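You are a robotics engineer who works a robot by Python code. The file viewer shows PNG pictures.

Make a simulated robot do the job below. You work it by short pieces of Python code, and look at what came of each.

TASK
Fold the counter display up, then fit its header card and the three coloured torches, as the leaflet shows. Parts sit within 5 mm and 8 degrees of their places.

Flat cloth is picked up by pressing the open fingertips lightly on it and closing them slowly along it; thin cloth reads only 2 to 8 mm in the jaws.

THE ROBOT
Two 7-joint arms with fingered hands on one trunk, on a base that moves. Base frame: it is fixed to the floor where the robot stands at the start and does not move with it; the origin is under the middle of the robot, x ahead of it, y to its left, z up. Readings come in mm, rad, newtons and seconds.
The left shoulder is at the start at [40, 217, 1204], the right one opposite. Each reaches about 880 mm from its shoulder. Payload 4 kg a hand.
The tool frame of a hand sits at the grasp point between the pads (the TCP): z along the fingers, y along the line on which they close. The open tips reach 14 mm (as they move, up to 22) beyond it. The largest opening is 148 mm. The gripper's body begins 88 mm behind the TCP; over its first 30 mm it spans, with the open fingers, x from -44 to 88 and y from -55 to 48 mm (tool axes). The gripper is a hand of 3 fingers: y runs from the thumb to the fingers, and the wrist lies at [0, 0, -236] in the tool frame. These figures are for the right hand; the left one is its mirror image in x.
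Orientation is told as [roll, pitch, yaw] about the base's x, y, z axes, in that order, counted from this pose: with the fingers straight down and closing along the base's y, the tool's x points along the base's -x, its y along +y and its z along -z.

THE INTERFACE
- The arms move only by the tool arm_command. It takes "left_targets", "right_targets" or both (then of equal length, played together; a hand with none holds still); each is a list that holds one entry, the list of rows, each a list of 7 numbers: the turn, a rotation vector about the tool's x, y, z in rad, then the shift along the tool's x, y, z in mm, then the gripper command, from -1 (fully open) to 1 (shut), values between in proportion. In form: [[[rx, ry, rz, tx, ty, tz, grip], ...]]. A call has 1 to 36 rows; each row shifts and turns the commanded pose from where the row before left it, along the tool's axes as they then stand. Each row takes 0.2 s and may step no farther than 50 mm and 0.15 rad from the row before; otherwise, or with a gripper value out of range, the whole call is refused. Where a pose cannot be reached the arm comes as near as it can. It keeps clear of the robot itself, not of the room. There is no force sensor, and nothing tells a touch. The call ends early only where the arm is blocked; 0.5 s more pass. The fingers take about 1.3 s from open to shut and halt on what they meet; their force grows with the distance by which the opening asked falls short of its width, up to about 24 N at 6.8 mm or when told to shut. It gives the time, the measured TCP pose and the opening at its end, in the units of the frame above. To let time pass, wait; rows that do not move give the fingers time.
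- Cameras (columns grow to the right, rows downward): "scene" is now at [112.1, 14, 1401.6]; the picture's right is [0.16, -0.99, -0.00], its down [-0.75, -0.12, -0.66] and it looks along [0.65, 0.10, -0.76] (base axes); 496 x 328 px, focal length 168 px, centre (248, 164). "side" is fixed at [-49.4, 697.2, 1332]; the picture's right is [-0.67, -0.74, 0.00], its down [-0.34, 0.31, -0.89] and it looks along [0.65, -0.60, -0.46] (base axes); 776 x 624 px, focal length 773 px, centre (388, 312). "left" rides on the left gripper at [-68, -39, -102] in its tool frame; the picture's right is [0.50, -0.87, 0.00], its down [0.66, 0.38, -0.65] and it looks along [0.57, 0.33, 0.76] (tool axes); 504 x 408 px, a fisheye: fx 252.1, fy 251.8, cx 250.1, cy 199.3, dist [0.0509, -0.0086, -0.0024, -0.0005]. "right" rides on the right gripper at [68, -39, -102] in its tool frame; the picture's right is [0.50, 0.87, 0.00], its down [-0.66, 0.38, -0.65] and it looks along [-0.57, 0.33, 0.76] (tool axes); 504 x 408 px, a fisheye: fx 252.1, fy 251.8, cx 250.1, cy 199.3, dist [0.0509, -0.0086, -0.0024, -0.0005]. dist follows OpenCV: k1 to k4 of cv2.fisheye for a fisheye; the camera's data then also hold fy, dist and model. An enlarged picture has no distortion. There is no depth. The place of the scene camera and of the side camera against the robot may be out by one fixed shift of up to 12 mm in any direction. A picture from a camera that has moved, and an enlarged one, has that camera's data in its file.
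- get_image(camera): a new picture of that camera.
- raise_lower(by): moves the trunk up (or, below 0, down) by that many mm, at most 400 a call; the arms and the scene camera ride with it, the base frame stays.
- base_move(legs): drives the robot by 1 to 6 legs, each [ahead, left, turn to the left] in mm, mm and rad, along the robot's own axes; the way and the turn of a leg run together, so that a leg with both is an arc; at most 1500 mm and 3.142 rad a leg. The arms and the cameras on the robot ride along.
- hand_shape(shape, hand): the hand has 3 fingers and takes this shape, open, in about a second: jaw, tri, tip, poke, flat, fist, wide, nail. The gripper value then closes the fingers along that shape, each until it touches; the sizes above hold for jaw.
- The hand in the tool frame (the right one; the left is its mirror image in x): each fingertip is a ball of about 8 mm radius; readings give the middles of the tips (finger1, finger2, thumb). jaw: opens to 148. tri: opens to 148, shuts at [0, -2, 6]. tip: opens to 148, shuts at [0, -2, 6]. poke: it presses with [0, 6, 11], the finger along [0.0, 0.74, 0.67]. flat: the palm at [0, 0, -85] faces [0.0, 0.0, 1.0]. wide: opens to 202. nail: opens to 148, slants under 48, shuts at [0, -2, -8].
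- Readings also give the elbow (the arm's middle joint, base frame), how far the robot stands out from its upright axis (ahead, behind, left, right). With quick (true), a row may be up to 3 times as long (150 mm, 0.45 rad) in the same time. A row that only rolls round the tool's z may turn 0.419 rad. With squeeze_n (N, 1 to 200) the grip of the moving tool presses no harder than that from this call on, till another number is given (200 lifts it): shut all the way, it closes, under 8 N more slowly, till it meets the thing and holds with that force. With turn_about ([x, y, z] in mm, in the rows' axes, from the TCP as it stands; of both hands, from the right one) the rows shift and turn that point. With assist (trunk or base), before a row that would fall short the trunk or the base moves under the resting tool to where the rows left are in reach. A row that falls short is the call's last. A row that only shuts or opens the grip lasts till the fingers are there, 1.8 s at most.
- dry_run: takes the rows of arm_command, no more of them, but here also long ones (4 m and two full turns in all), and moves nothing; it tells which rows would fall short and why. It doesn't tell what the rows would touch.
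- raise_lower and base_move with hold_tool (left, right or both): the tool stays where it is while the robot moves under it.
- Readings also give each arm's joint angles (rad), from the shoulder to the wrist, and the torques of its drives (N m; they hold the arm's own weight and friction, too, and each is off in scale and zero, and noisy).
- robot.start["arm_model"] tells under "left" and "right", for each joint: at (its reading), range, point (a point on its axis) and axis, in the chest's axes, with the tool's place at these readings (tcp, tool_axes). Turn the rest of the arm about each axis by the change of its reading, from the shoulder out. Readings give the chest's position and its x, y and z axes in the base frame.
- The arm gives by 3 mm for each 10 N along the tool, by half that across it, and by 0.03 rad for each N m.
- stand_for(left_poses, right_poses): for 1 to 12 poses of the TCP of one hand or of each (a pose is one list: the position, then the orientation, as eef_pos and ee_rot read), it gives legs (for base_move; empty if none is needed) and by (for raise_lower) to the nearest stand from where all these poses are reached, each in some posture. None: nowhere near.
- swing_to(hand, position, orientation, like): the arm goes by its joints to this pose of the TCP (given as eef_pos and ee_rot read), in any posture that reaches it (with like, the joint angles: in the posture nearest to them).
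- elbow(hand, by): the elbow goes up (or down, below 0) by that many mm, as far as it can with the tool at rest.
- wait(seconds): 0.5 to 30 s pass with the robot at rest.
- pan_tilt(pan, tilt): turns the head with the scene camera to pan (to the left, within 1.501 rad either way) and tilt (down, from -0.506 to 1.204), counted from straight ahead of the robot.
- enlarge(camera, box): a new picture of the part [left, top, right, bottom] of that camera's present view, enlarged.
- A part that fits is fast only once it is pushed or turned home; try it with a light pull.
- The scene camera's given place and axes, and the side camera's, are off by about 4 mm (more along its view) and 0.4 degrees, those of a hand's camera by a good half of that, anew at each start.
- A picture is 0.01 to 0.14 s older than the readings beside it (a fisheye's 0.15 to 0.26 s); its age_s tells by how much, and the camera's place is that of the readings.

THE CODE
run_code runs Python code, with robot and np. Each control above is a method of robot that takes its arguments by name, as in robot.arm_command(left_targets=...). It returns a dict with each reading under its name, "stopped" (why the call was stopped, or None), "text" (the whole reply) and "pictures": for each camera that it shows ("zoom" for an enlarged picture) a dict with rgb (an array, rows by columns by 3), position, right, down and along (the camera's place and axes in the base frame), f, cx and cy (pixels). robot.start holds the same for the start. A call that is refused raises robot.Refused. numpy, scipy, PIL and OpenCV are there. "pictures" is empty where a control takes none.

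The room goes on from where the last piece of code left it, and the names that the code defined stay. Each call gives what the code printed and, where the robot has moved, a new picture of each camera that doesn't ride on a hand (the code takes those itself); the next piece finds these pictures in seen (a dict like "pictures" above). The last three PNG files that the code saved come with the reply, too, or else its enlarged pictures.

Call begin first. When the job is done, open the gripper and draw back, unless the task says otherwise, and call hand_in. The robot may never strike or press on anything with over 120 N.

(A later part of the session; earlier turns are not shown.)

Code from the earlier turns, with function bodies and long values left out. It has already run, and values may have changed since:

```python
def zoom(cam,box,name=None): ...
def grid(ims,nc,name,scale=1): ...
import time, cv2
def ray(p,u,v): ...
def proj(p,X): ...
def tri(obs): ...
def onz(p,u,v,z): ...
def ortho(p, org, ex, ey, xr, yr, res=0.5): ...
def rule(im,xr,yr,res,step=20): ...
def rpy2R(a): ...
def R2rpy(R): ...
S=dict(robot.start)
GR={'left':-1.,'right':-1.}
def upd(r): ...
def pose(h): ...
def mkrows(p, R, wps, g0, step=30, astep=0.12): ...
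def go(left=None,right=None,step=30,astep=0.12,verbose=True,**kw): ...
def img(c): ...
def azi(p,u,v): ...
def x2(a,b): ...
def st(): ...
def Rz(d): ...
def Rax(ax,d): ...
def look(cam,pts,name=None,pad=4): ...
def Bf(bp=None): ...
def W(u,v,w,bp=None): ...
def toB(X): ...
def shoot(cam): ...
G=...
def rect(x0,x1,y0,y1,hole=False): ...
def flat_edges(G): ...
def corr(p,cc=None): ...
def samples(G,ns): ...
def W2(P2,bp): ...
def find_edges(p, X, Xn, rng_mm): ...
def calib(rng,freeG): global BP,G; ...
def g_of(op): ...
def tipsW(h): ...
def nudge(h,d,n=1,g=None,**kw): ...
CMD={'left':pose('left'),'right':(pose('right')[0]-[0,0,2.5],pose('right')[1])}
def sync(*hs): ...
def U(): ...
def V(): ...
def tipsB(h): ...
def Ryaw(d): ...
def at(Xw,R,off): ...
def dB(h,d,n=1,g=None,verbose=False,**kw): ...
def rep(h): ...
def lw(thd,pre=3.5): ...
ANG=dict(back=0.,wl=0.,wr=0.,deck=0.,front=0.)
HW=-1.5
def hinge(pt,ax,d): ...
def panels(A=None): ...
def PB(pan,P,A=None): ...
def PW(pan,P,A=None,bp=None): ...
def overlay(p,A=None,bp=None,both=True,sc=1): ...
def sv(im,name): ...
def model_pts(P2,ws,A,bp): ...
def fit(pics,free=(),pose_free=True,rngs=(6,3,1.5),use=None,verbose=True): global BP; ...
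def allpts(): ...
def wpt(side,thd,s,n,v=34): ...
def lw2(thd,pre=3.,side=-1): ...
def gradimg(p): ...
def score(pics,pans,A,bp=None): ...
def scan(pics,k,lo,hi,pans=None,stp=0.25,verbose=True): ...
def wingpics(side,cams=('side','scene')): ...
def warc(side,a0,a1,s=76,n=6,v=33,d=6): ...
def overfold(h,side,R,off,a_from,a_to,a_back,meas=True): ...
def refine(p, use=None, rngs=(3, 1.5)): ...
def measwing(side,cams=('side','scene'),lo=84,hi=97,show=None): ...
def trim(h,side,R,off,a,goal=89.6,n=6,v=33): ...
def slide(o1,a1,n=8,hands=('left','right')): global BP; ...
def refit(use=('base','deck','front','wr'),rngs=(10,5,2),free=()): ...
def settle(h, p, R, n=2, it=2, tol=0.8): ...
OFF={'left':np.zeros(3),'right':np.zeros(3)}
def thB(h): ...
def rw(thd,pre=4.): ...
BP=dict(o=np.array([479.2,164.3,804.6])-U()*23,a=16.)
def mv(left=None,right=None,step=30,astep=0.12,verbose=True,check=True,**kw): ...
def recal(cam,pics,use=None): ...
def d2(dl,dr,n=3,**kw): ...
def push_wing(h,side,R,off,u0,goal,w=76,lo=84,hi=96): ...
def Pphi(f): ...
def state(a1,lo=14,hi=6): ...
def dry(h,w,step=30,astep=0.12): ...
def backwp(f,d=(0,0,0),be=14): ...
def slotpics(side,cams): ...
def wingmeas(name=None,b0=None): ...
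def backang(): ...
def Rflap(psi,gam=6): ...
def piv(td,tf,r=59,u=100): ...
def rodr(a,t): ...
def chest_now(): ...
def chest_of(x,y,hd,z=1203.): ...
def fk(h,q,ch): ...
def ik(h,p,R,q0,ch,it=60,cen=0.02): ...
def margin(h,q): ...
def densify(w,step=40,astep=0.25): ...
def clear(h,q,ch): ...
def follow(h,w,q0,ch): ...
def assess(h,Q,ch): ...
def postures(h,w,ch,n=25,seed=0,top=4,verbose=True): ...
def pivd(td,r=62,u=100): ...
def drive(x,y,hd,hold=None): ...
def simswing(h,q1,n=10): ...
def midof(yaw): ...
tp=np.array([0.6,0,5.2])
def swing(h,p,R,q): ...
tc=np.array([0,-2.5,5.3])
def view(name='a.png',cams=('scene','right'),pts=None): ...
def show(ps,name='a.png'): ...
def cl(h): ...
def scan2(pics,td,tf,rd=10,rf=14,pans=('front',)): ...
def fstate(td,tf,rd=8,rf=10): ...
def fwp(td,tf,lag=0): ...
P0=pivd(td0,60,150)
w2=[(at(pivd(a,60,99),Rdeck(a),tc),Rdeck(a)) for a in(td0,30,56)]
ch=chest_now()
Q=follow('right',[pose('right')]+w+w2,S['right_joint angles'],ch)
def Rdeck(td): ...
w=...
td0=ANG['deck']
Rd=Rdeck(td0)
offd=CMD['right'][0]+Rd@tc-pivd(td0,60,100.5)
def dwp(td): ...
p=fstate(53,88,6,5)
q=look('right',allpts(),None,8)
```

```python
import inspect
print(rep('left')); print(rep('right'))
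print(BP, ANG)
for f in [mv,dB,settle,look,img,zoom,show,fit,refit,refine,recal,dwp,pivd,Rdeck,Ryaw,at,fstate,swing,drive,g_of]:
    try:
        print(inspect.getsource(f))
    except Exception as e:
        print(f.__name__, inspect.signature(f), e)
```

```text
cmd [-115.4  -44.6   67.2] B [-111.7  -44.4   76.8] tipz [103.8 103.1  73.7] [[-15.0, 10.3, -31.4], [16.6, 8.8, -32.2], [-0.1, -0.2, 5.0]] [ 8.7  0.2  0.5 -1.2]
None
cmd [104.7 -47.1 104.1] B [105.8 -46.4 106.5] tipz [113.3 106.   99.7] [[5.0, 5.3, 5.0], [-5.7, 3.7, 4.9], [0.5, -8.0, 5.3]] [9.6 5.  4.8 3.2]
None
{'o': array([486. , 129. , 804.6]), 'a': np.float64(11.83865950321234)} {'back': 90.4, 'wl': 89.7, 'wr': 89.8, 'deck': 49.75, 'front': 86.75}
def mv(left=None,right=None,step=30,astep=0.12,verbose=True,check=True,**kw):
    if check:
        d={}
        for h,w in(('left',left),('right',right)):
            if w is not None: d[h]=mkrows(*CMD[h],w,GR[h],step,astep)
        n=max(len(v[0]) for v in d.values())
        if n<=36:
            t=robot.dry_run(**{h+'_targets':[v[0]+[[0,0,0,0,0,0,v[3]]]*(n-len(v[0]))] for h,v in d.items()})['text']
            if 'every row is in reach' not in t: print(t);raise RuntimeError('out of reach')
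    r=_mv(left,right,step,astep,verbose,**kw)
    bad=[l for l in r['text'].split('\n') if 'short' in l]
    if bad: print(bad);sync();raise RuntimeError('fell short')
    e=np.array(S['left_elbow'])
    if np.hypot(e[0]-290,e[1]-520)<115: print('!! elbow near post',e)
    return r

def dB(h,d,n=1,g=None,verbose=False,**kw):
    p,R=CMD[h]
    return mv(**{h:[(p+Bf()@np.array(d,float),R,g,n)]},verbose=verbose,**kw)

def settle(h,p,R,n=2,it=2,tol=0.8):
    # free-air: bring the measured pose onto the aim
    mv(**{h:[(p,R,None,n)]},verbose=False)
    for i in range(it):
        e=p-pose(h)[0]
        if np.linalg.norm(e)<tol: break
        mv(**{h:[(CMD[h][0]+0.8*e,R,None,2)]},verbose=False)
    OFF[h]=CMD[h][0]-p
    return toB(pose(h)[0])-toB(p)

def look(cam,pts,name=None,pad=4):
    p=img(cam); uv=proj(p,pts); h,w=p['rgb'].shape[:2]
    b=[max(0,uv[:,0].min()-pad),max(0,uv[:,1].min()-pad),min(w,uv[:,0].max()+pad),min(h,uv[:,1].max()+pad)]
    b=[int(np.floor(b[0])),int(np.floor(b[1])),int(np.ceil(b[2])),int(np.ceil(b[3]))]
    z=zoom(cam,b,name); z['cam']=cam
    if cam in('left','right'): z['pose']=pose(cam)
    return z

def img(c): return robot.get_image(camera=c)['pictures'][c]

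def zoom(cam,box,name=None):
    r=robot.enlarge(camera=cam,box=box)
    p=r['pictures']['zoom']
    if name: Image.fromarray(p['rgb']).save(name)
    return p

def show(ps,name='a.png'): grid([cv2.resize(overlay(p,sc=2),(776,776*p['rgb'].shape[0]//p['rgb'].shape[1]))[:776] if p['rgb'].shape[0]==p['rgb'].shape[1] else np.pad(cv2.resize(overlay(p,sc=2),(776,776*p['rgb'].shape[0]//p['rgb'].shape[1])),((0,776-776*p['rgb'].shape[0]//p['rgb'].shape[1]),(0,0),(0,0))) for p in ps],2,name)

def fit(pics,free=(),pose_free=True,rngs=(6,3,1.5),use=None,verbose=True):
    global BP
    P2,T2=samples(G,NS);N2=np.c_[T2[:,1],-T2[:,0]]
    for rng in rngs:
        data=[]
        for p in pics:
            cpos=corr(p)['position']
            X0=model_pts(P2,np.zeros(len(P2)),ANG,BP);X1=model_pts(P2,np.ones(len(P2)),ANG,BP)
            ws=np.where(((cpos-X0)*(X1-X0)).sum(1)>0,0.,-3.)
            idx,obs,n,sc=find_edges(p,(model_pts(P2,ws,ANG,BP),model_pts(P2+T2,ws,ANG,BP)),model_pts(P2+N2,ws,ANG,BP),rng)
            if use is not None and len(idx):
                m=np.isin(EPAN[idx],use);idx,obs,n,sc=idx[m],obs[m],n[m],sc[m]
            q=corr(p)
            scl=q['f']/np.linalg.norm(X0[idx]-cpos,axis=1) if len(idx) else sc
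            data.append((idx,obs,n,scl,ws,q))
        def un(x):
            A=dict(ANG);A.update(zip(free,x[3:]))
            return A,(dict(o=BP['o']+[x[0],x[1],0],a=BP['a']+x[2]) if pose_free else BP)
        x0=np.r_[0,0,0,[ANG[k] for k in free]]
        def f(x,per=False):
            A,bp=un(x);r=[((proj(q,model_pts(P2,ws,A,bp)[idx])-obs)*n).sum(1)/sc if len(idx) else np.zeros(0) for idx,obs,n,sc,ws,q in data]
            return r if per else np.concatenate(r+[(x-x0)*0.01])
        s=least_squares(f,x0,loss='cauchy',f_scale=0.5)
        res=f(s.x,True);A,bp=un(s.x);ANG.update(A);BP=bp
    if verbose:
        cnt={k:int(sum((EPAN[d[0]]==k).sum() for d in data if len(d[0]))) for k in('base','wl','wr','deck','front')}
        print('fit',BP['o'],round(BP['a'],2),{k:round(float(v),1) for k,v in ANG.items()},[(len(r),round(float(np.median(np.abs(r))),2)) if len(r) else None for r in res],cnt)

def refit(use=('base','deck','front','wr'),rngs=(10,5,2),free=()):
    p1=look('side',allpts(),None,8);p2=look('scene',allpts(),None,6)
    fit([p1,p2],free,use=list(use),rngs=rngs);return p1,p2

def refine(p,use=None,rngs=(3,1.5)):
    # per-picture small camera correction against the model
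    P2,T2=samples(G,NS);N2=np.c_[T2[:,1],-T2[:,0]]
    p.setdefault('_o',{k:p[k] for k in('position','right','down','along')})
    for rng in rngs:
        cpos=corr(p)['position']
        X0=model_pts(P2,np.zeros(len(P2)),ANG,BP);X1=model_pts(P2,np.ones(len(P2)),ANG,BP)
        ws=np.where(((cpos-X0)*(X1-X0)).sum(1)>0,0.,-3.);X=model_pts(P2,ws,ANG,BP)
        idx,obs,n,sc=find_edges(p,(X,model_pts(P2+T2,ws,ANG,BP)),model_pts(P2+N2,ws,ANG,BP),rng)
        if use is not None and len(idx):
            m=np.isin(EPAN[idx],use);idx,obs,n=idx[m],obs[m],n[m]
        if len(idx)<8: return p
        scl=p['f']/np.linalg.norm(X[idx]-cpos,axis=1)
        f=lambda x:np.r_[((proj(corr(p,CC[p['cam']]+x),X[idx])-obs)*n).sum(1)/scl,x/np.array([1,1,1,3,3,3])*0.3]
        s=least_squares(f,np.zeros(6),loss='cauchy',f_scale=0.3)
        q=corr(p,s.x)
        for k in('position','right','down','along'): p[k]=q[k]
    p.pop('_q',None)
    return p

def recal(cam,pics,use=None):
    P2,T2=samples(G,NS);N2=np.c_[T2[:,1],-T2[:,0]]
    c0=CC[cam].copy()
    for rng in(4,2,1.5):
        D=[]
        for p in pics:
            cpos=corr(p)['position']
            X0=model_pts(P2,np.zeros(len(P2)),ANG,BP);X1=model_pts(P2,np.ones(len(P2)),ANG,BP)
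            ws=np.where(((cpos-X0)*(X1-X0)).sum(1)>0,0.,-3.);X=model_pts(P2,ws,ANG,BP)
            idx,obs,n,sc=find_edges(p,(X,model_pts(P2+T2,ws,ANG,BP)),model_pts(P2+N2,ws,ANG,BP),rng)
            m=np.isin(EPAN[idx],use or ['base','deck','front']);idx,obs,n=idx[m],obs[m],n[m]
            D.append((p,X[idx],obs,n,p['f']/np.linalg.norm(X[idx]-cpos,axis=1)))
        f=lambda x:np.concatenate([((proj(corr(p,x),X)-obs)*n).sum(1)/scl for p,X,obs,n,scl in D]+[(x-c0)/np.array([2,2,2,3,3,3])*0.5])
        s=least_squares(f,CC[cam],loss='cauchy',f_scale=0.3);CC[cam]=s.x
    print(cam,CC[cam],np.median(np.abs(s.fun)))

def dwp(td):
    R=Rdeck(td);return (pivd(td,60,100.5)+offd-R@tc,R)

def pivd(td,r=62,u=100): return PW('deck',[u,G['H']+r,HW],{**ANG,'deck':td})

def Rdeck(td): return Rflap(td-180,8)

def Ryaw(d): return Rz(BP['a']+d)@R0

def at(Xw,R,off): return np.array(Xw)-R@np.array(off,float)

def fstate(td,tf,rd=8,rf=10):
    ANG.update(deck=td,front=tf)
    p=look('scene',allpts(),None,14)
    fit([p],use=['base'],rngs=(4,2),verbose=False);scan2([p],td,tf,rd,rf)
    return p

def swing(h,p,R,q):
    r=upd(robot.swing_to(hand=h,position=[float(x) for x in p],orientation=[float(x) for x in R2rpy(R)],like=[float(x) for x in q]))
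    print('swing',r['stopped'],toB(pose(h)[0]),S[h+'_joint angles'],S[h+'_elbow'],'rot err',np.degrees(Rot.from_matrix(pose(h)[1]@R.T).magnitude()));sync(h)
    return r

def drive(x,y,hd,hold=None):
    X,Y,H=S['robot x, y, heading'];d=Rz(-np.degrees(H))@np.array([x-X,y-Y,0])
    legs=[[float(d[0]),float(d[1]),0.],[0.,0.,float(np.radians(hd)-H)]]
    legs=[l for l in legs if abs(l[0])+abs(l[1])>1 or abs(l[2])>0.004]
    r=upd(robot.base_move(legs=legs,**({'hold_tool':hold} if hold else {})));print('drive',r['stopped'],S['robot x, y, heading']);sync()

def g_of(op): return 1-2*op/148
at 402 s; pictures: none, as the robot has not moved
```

```python
ps=[img(c) for c in ('scene','side','left','right')]
for p,n in zip(ps,('scene','side','left','right')): print(n,p['rgb'].shape)
print(G)
z=look('scene',allpts(),'a.png',30)
grid([cv2.resize(p['rgb'],(776,int(776*p['rgb'].shape[0]/p['rgb'].shape[1]))) if 0 else cv2.resize(p['rgb'],(776,624)) for p in ps],2,'b.png')
```

```text
scene (328, 496, 3)
side (624, 776, 3)
left (408, 504, 3)
right (408, 504, 3)
{'bw': np.float64(124.51261987109855), 'bd': np.float64(104.28660317785705), 'hw': np.float64(110.44961479516415), 'H': np.float64(69.73709900688682), 'D': np.float64(90.3201387298421), 'F': np.float64(69.69954691691447), 'wl': np.float64(88.382167288789), 'w0': np.float64(2.075071089086501), 'w1': np.float64(68.69740714887749), 'sv': np.float64(44.92664522527751), 'sl': np.float64(14.89978322982916), 'sw': np.float64(2.2589242423972986), 'fu': np.float64(60.23502345678199), 'fv': np.float64(90.11146623990146), 'hu': np.float64(70.2154783331358), 'ha': np.float64(22.68403546338598), 'h0': np.float64(35.75651611221639), 'h1': np.float64(72.61923141326749), 'cs': np.float64(81.11844923411834), 'c0': np.float64(12.129968793021789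), 'c1': np.float64(15.795725010647914), 'tl': np.float64(3.0394612211975303), 'tw': 13}
at 402 s; pictures: a.png, b.png
```

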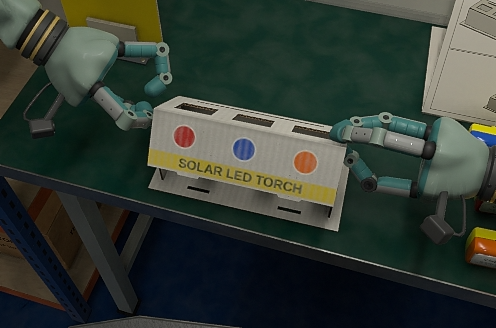

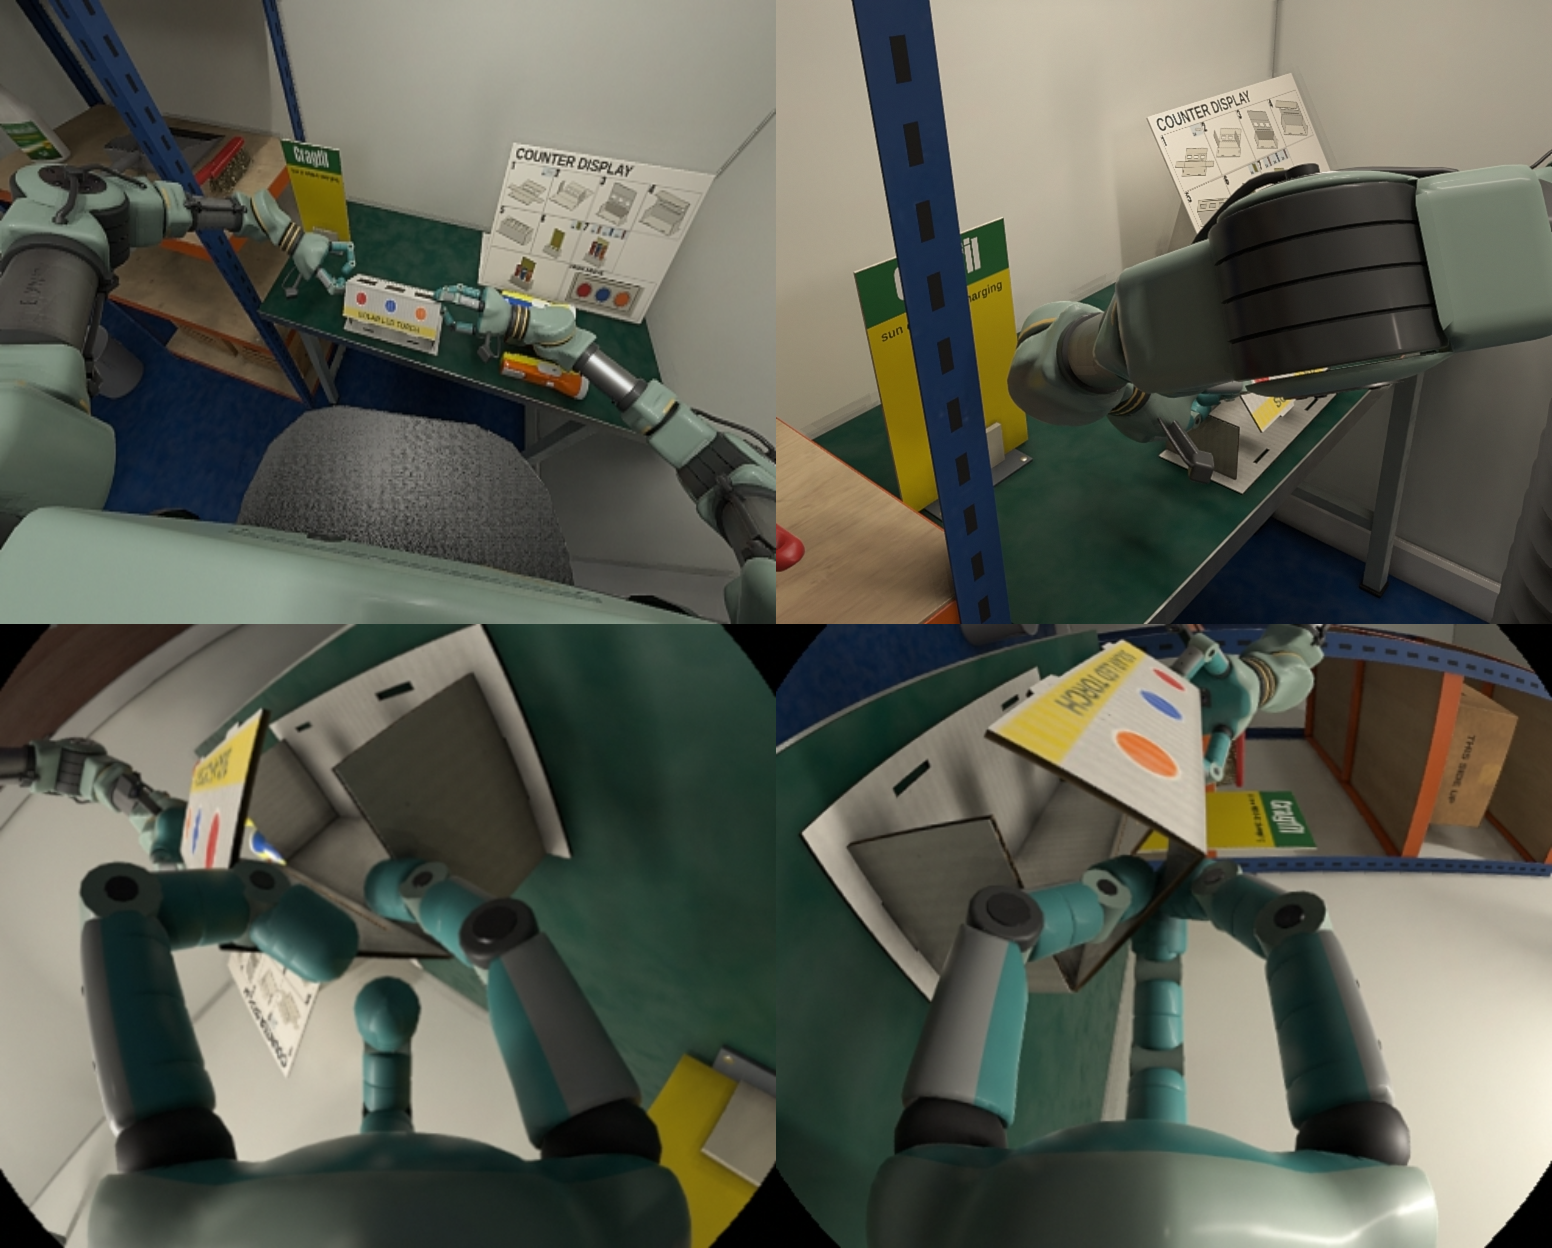

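```python
dB('left',[2,0,8],3);rep('left')
dB('left',[0,0,7],2);rep('left')
dB('left',[-25,0,6],3);rep('left')
p=fstate(50,87)
print(BP);rep('right');cl('left')
show([p,look('right',allpts(),None,6)])
```

```text
cmd [-113.4  -44.6   75.2] B [-111.9  -43.    82.2] tipz [109.2 108.5  72.6] [[-15.0, 10.3, -31.4], [16.6, 8.8, -32.2], [0.0, -5.1, 9.3]] [11.4  1.5  1.7 -0.5]
cmd [-113.4  -44.6   82.2] B [-112.2  -45.2   83.9] tipz [111.1 110.3  71.6] [[-15.0, 10.3, -31.4], [16.6, 8.8, -32.2], [-0.4, -8.2, 9.5]] [15.7  1.4  4.7 -0.3]
cmd [-138.4  -44.6   88.2] B [-137.4  -43.6   87.2] tipz [114.4 113.7  83.9] [[-15.0, 10.3, -31.4], [16.6, 8.8, -32.2], [-0.2, -0.2, 5.2]] [17.   0.1  6.9 -0.7]
deck,front (np.float64(50.5), np.float64(88.0)) 0.272
{'o': array([486. , 129.3, 804.6]), 'a': np.float64(11.92030687531949)}
cmd [104.9 -47.3 104.1] B [105.8 -46.4 106.1] tipz [112.9 105.6  99.3] [[5.0, 5.3, 5.0], [-5.7, 3.7, 4.9], [0.5, -8.0, 5.3]] [10.2  4.8  4.8  3. ]
left [131.6, 439.7, 1186.9] {'shelf': 20} [1.55, 0.75, -2.15, 1.28, -0.58, 1.14, 0.94]
at 406 s; pictures: scene, side, a.png
```

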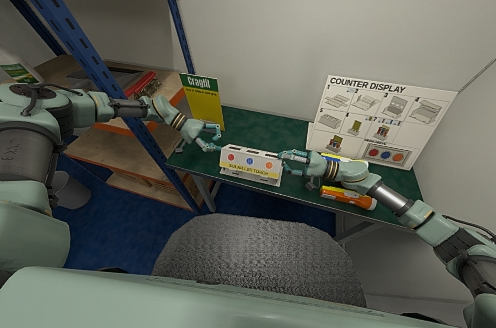

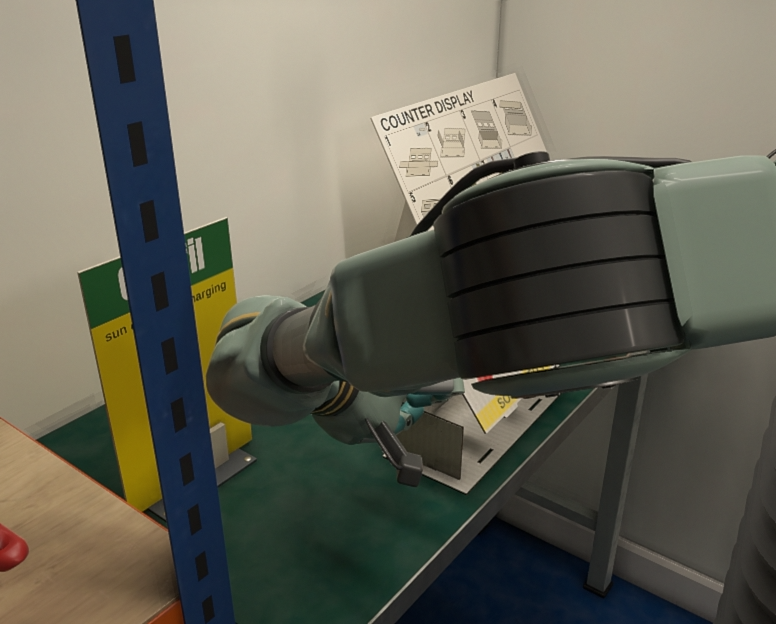

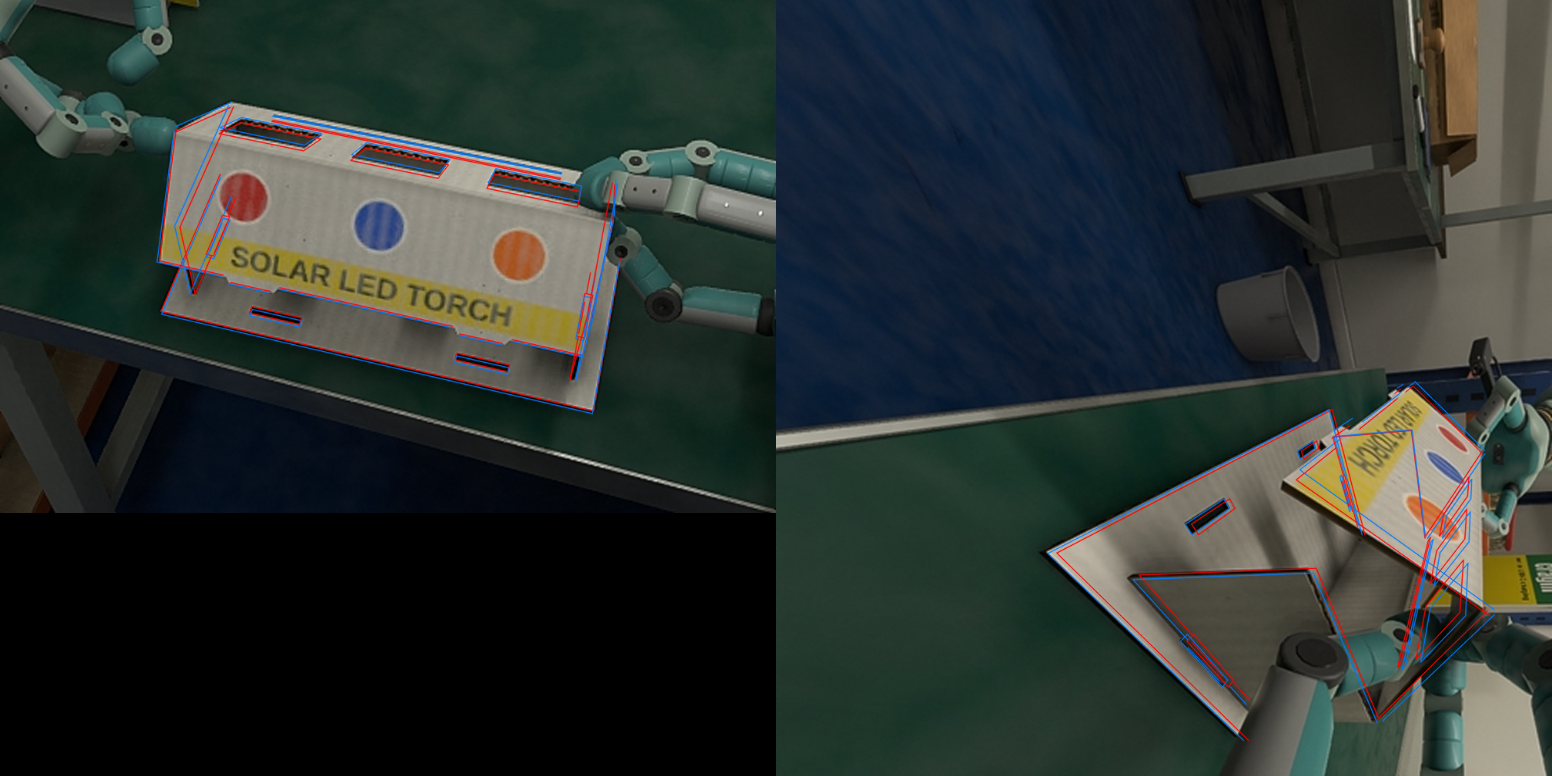

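```python
print(HW,tc,tp,offd,OFF)
p0,R0_=CMD['left']
RV=Ryaw(210)
w=[(W(-135,-44,140),R0_),(W(-70,-40,190),Rax(V(),-30)@Ryaw(190)),(W(0,-30,185),RV)]
print(dry('left',w))
```

```text
-1.5 [ 0.  -2.5  5.3] [0.6 0.  5.2] [-0.7  0.7  0.1] {'left': array([-1.3,  0.9,  0. ]), 'right': array([-0.7,  0.7,  0.1])}
every row is in reach
at 406 s; pictures: scene, side
```

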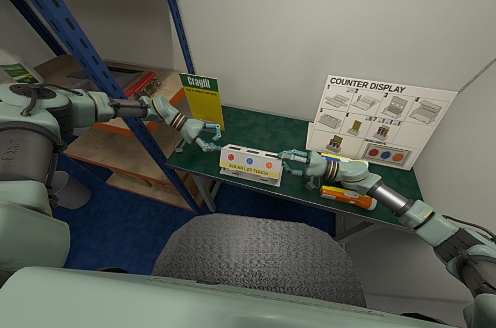

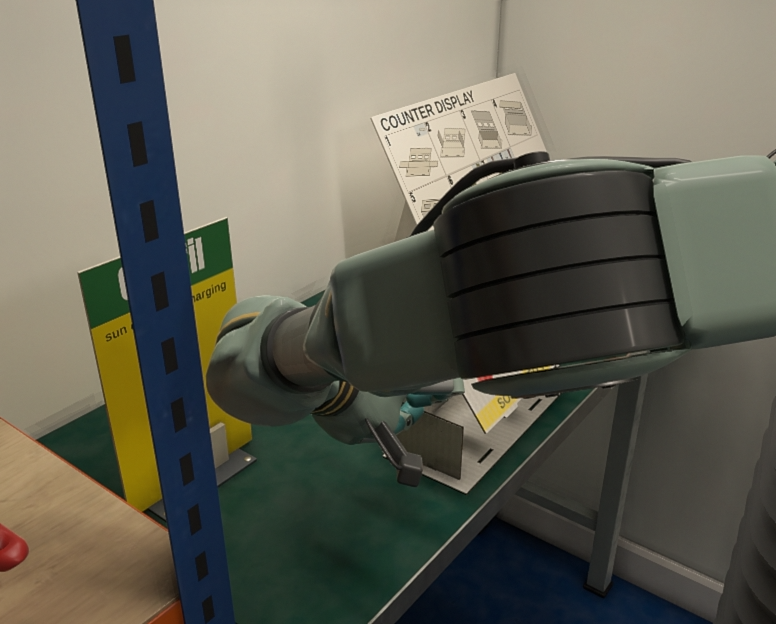

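```python
Q=follow('left',[CMD['left']]+w,S['left_joint angles'],chest_now())
print(assess('left',Q,chest_now()))
mv(left=[(W(-137,-44,115),R0_,None,2)],verbose=False);cl('left')
mv(left=[(W(-125,-44,150),R0_,None,2)],verbose=False);cl('left')
mv(left=w[1:2],verbose=False);cl('left')
mv(left=w[2:3]);cl('left')
```

```text
(np.float64(0.25), {'shelf': 17, 'back': 302, 'right': 620, 'table': 178, 'body': 231})
left [124.4, 440.9, 1199.8] {'shelf': 20} [1.61, 0.77, -2.16, 1.33, -0.6, 1.15, 0.99]
left [125.9, 444.5, 1225.0] {'shelf': 27} [1.7, 0.77, -2.18, 1.4, -0.59, 1.13, 1.07]
left [167.8, 398.1, 1311.2] {'shelf': 91} [1.96, 0.58, -2.24, 1.6, -0.97, 1.0, 1.89]
L B [  4.6 -28.2 184.1] err [ 4.6  1.8 -0.9] rot [ 0.2  0.3 -0.2] op 0.0 tips [[-15.0, 10.3, -31.4], [16.6, 8.8, -32.2], [-0.2, -0.2, 5.2]] elb [252.1, 248.4, 1364.7]
left [252.1, 248.4, 1364.7] {} [2.08, 0.09, -2.35, 1.52, -1.23, 1.15, 2.66]
at 411 s; pictures: scene, side
```

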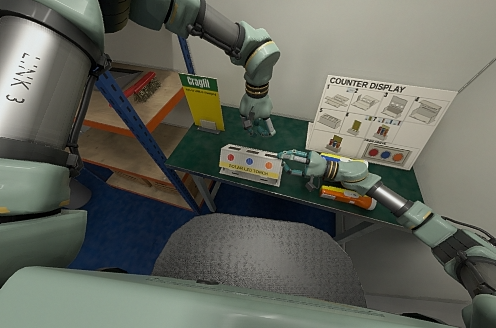

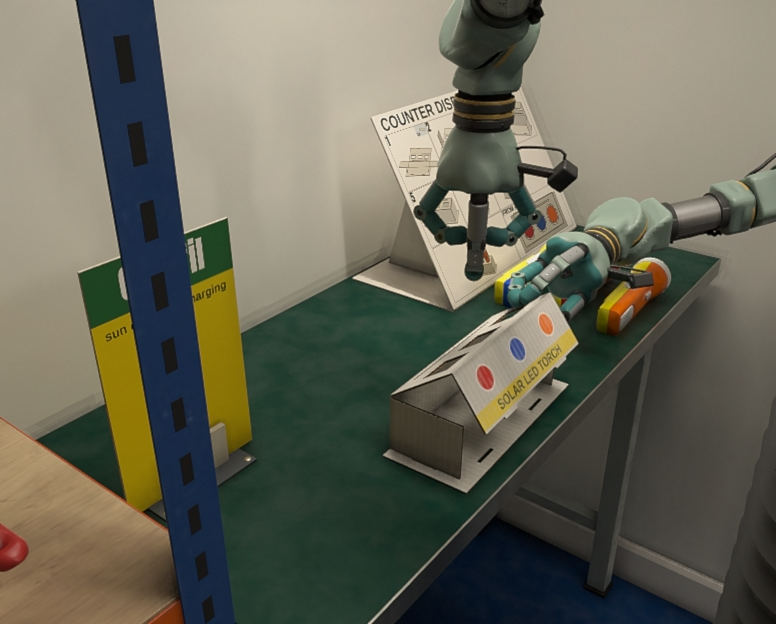

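```python
upd(robot.hand_shape(shape='jaw',hand='left'));GR['left']=-1
mv(left=[(None,None,g_of(120),2)])
p1,p2=refit(use=('base','deck','front','wl'),rngs=(4,2),free=('deck','front'))
T=np.array(S['left_fingertips']);print(T,tipsB('left'))
fr=np.argsort(tipsB('left')[:,1])[:2];tm=T[fr].mean(0);print(fr,tm)
def lwp(td,off=0,r0=84,td0=50):
    r=r0-8*np.radians(td-td0)
    return (at(PW('deck',[0,G['H']+r,-3-7.5-off],{**ANG,'deck':td}),RV,tm),RV)
print(toB(lwp(50)[0]),toB(lwp(90)[0]))
print(settle('left',*lwp(ANG['deck'],12)));print(tipsB('left'));cl('left')
show([look('side',allpts(),None,20),look('left',allpts(),None,10)])
```

```text
L B [  2.3 -27.9 184.5] err [ 2.3  2.1 -0.5] rot [ 0.2  0.3 -0.2] op 118.0 tips [[-58.8, 34.2, 5.8], [58.6, 33.9, 5.6], [0.3, -67.8, 5.3]] elb [246.3, 250.1, 1365.0]
fit [486.4 129.2 804.6] 12.01 {'back': 90.4, 'wl': 89.7, 'wr': 89.8, 'deck': 52.3, 'front': 91.2} [(156, 0.18), (135, 0.16)] {'base': 31, 'wl': 0, 'wr': 0, 'deck': 173, 'front': 87}
[[-58.8  34.2   5.8]
 [ 58.6  33.9   5.6]
 [  0.3 -67.8   5.3]] [[ 60.9 -62.3 178.3]
 [  2.4  39.5 179.2]
 [-57.  -61.6 179.3]]
[0 2] [-29.2 -16.8   5.5]
[ -0.  -25.7 134.3] [ -0.  -45.2  82.2]
[-2.1 -1.3 -0.6]
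[[ 56.7 -56.  134.4]
 [ -1.8  45.8 135.3]
 [-61.2 -55.3 135.4]]
left [263.3, 253.7, 1335.7] {} [1.99, 0.09, -2.35, 1.5, -1.29, 1.1, 2.7]
at 415 s; pictures: scene, side, a.png
```

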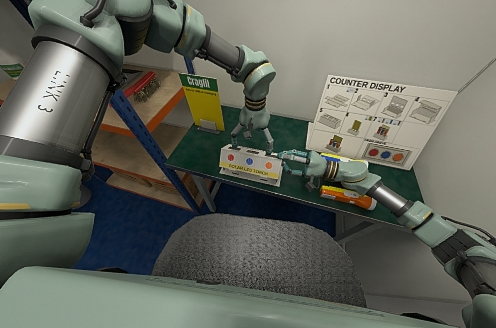

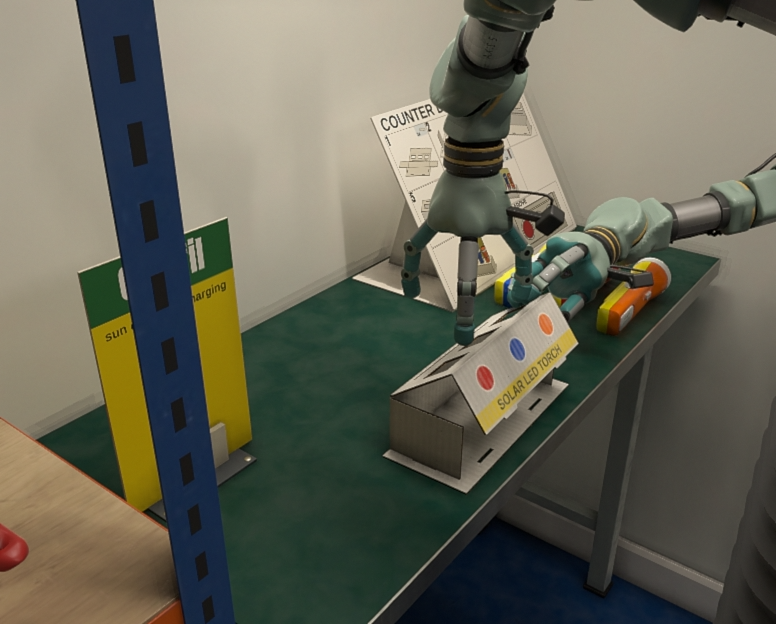

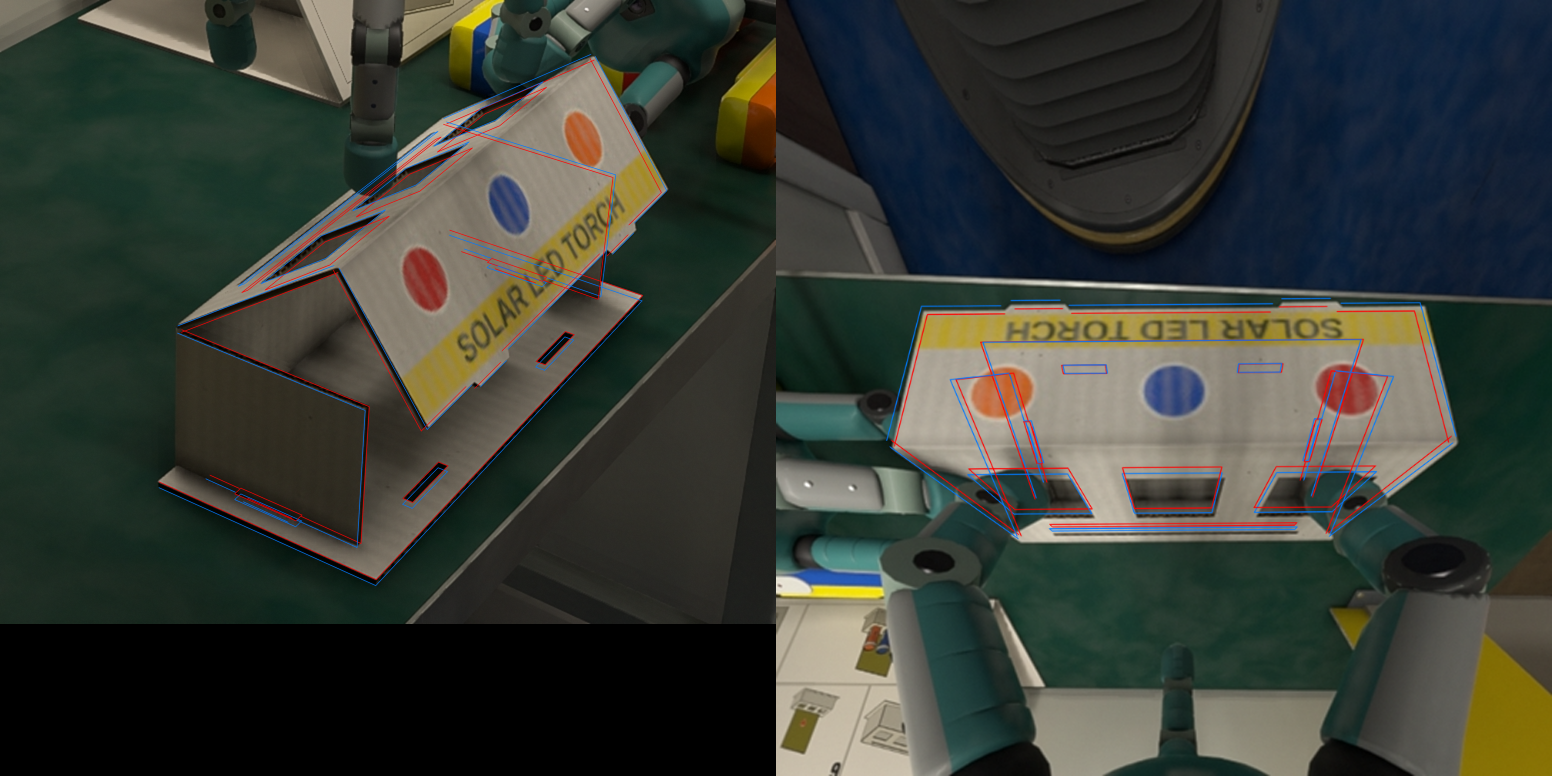

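```python
p=fstate(50.5,88,3,3)
OFF['left']=CMD['left'][0]-pose('left')[0];print(OFF['left']@Bf())
def lgo(td,off=0,n=2):
    p,R=lwp(td,off);mv(left=[(p+OFF['left'],R,None,n)],verbose=False);rep('left')
lgo(50.5,4);lgo(50.5,0);lgo(52.5,0)
rep('right')
p=fstate(51,88,4,4)
show([look('side',allpts(),None,20),look('left',allpts(),None,10)])
```

```text
deck,front (np.float64(51.75), np.float64(89.5)) 0.28
[ 0.2 -1.2  1. ]
cmd [  0.3 -24.9 137.8] B [  0.7 -24.  137.1] tipz [130.9 131.8 131.9] [[-58.8, 34.2, 5.8], [58.6, 33.9, 5.6], [0.3, -67.8, 5.3]] [18.7  1.2  5.7 -2.1]
cmd [  0.3 -27.4 134.7] B [  2.4 -26.2 135.5] tipz [129.3 130.2 130.3] [[-58.8, 34.2, 5.8], [58.6, 33.9, 5.6], [0.3, -67.8, 5.3]] [18.4  1.1  5.2 -2.1]
cmd [  0.3 -29.2 132.4] B [  1.6 -27.9 132.1] tipz [126.9 126.8 126.9] [[-58.7, 35.1, 4.8], [58.6, 33.9, 5.6], [0.3, -67.8, 5.3]] [18.5  2.   5.1 -1.7]
cmd [104.5 -47.8 104.1] B [105.8 -46.4 104.8] tipz [111.6 104.3  98. ] [[5.0, 5.3, 5.0], [-5.7, 3.7, 4.9], [0.5, -8.0, 5.3]] [10.5  4.7  5.1  3. ]
deck,front (np.float64(52.25), np.float64(90.0)) 0.277
at 418 s; pictures: scene, side, a.png
```

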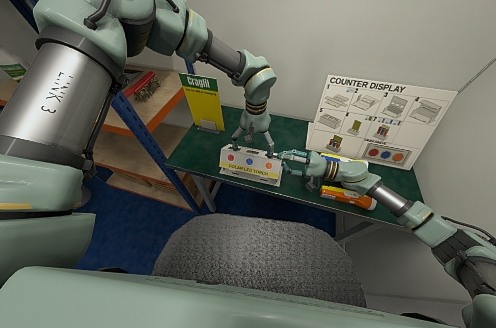

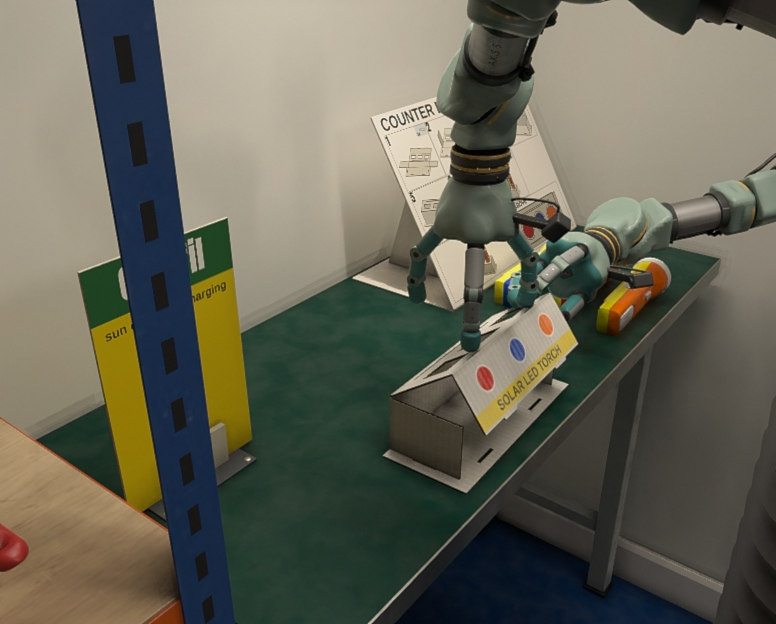

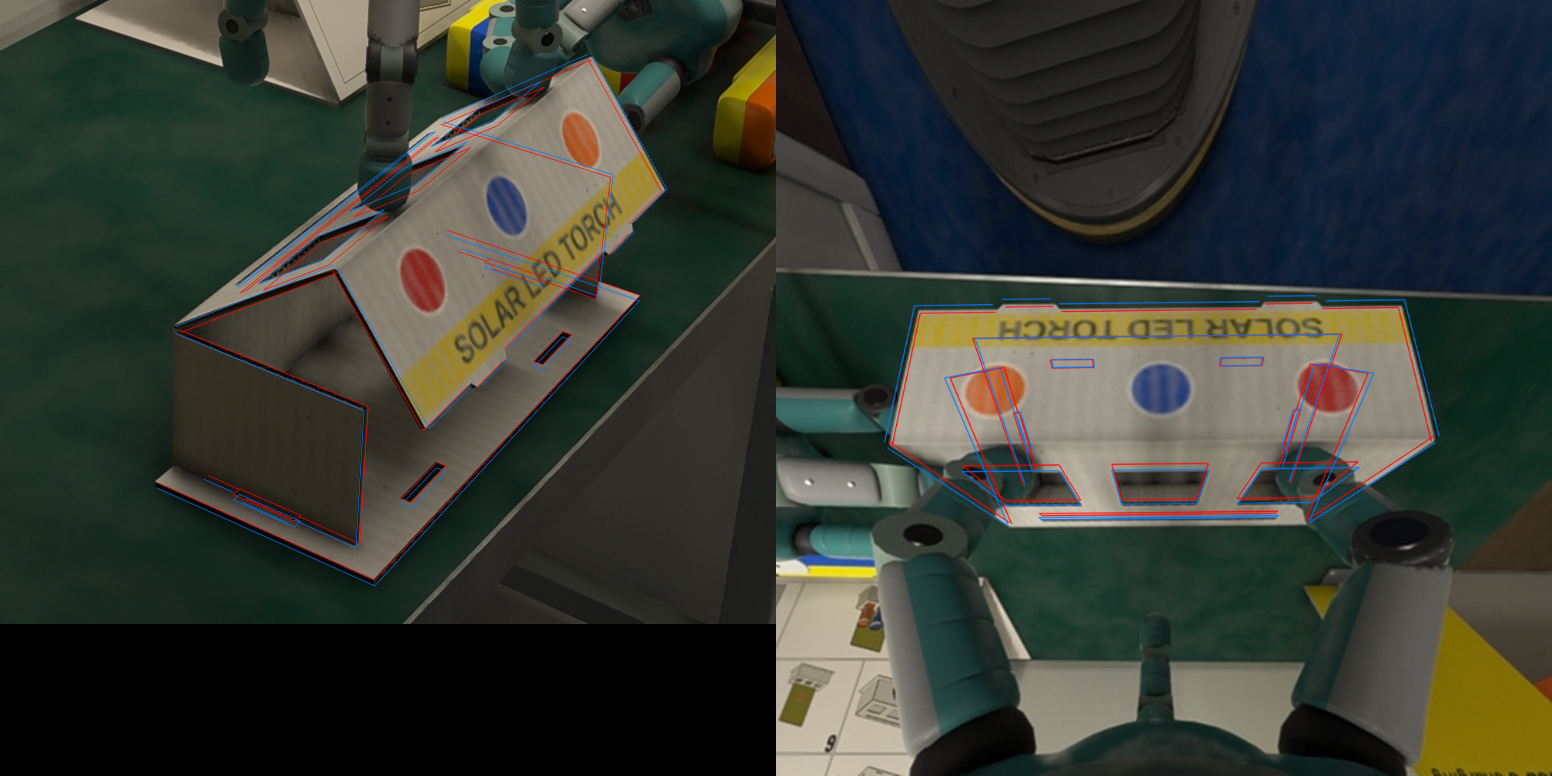

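```python
dB('right',[0,1.5,2],2);rep('right');rep('left')
mv(right=[(None,None,g_of(11),3)],verbose=False);rep('right');rep('left')
dB('right',[10,0,0],2);rep('right');rep('left')
dB('right',[25,0,0],3);rep('right');rep('left')
p=fstate(51,89,5,4);print(BP)
show([look('side',allpts(),None,30),look('right',allpts(),None,10)])
```

```text
cmd [104.5 -46.3 106.1] B [106.2 -45.5 104.8] tipz [110.6 104.3  97.4] [[5.4, 3.9, 4.5], [-5.7, 3.7, 4.9], [0.3, -8.6, 5.4]] [12.7  4.9  6.8  3.3]
cmd [  0.3 -29.3 132.4] B [  2.4 -27.7 131.8] tipz [125.9 126.2 127. ] [[-57.3, 35.2, 6.1], [58.6, 33.9, 5.6], [-0.2, -67.5, 4.7]] [17.1  1.6  4.9 -1.4]
cmd [104.5 -46.3 106.1] B [105.6 -44.9 105.2] tipz [114.8 104.9  93.6] [[7.6, 7.0, 4.8], [-8.2, 5.7, 6.4], [-0.3, -13.3, 4.7]] [12.6  3.9  5.9  5.2]
cmd [  0.3 -29.3 132.4] B [  3.4 -28.6 131.1] tipz [125.4 125.4 126.4] [[-59.3, 33.8, 5.8], [58.6, 33.9, 5.6], [-0.2, -67.5, 4.7]] [18.   0.9  5.1 -2.1]
cmd [114.5 -46.3 106.1] B [113.  -46.6 106.9] tipz [116.5 106.6  95.3] [[7.6, 7.0, 4.8], [-8.2, 5.7, 6.4], [-0.3, -13.3, 4.7]] [11.7  4.8  6.3  4.7]
cmd [  0.3 -29.3 132.4] B [  3.6 -28.3 131.5] tipz [125.8 125.8 126.8] [[-59.3, 33.8, 5.8], [58.6, 33.9, 5.6], [-0.2, -67.5, 4.7]] [17.8  1.1  5.  -1.8]
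cmd [139.5 -46.3 106.1] B [139.1 -46.6 104.9] tipz [115.2 104.1  94.3] [[10.8, 5.8, 5.7], [-11.5, 7.3, 6.4], [0.6, -12.6, 6.0]] [11.2  5.5  6.2  4.3]
cmd [  0.3 -29.3 132.4] B [  3.6 -28.3 131.4] tipz [125.9 125.7 126.7] [[-57.8, 33.9, 5.6], [58.6, 33.9, 5.6], [-0.2, -67.5, 4.7]] [17.7  1.8  5.1 -1.8]
deck,front (np.float64(52.0), np.float64(85.75)) 0.254
{'o': array([486.6, 129.7, 804.6]), 'a': np.float64(12.640560242997218)}
at 423 s; pictures: scene, side, a.png
```

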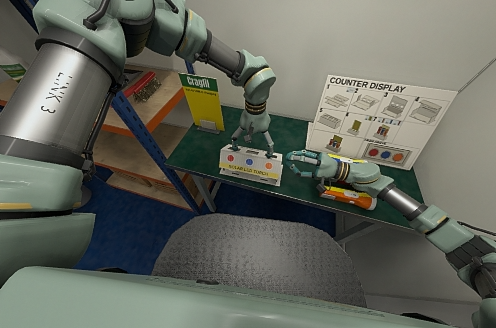

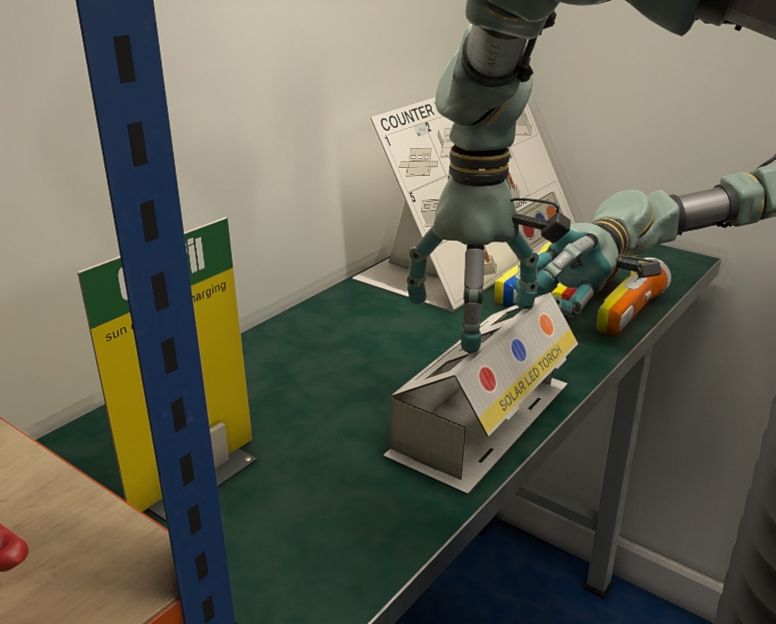

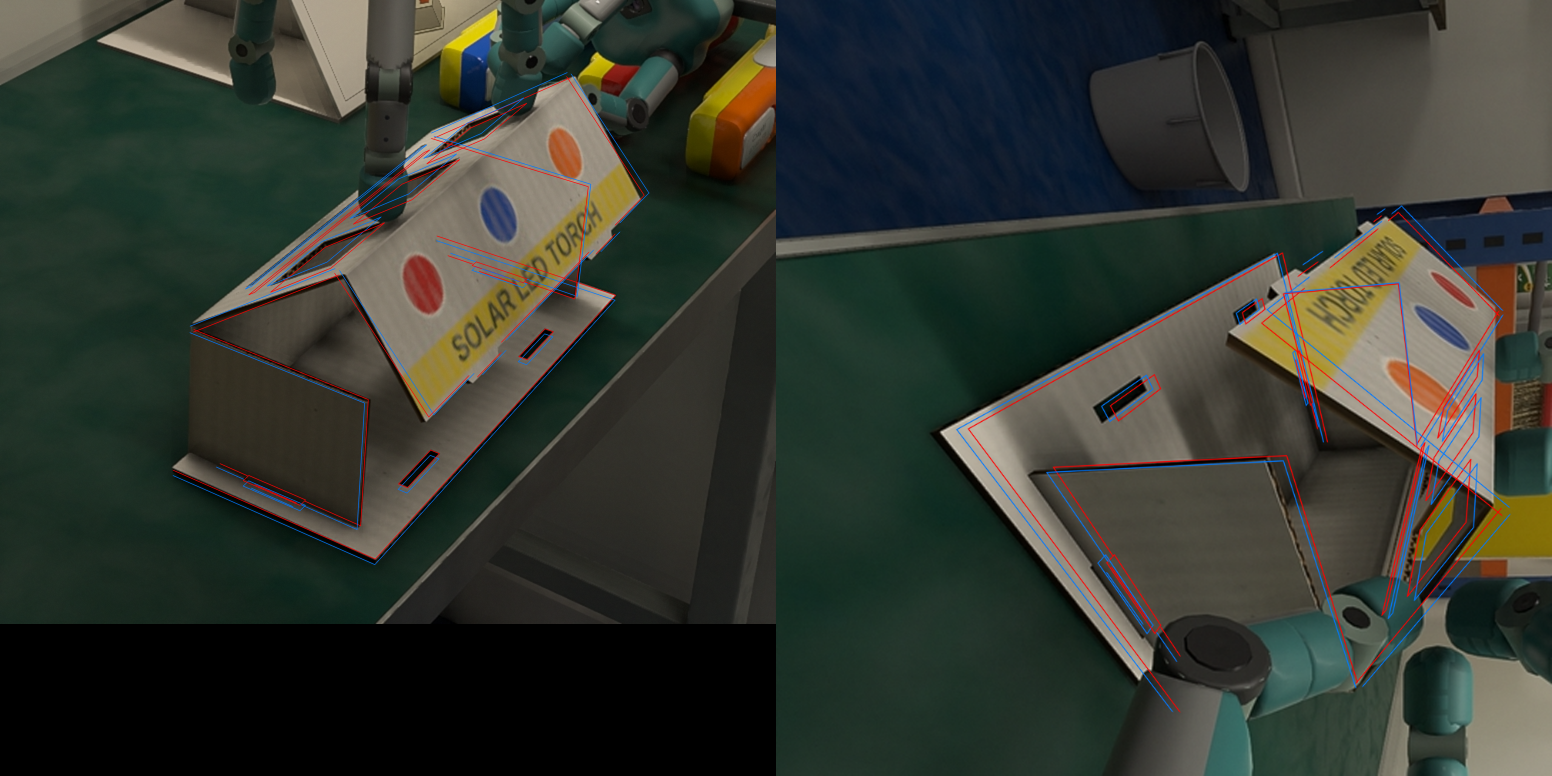

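```python
ANG['front']=88
p1,p2=refit(use=('base','deck','front','wl','wr'),rngs=(3,1.5),free=('deck','front'))
def fitall(rngs=(4,2,1.5)):
    return refit(use=('base','deck','front','wl','wr'),rngs=rngs,free=('deck','front'))
print(toB(CMD['left'][0]),toB(lwp(52.5)[0]+OFF['left']))
def lseq(tds,off=0):
    mv(left=[(lwp(t,off)[0]+OFF['left'],RV,None,1) for t in tds],verbose=False);rep('left')
lseq([55,58,61,64]);ANG['deck']=63;fitall()
lseq([67,70,73,76]);ANG['deck']=75;p1,p2=fitall()
show([p1,look('left',allpts(),None,10)])
```

```text
fit [486.5 129.8 804.6] 12.71 {'back': 90.4, 'wl': 89.7, 'wr': 89.8, 'deck': 52.9, 'front': 89.2} [(119, 0.16), (120, 0.11)] {'base': 35, 'wl': 1, 'wr': 1, 'deck': 126, 'front': 76}
[  0.6 -29.8 132.4] [  0.6 -29.3 132.4]
cmd [  0.6 -38.1 118.3] B [  3.1 -37.2 118.6] tipz [113.  112.9 113.9] [[-59.6, 34.0, 5.7], [58.6, 33.9, 5.6], [-0.2, -67.5, 4.7]] [18.1  1.6  5.2 -1.5]
fit [487.3 129.9 804.6] 12.67 {'back': 90.4, 'wl': 89.7, 'wr': 89.8, 'deck': 64.6, 'front': 88.9} [(121, 0.26), (118, 0.14)] {'base': 31, 'wl': 0, 'wr': 0, 'deck': 174, 'front': 34}
cmd [  0.6 -44.  102.4] B [  1.5 -42.5 101.7] tipz [95.5 96.  97. ] [[-59.2, 35.5, 6.3], [58.6, 33.9, 5.6], [-0.2, -67.5, 4.7]] [17.6  0.7  4.9 -1. ]
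fit [487.4 130.  804.6] 12.6 {'back': 90.4, 'wl': 89.7, 'wr': 89.8, 'deck': 75.2, 'front': 88.5} [(86, 0.25), (102, 0.15)] {'base': 26, 'wl': 0, 'wr': 0, 'deck': 160, 'front': 2}
at 425 s; pictures: scene, side, a.png
```

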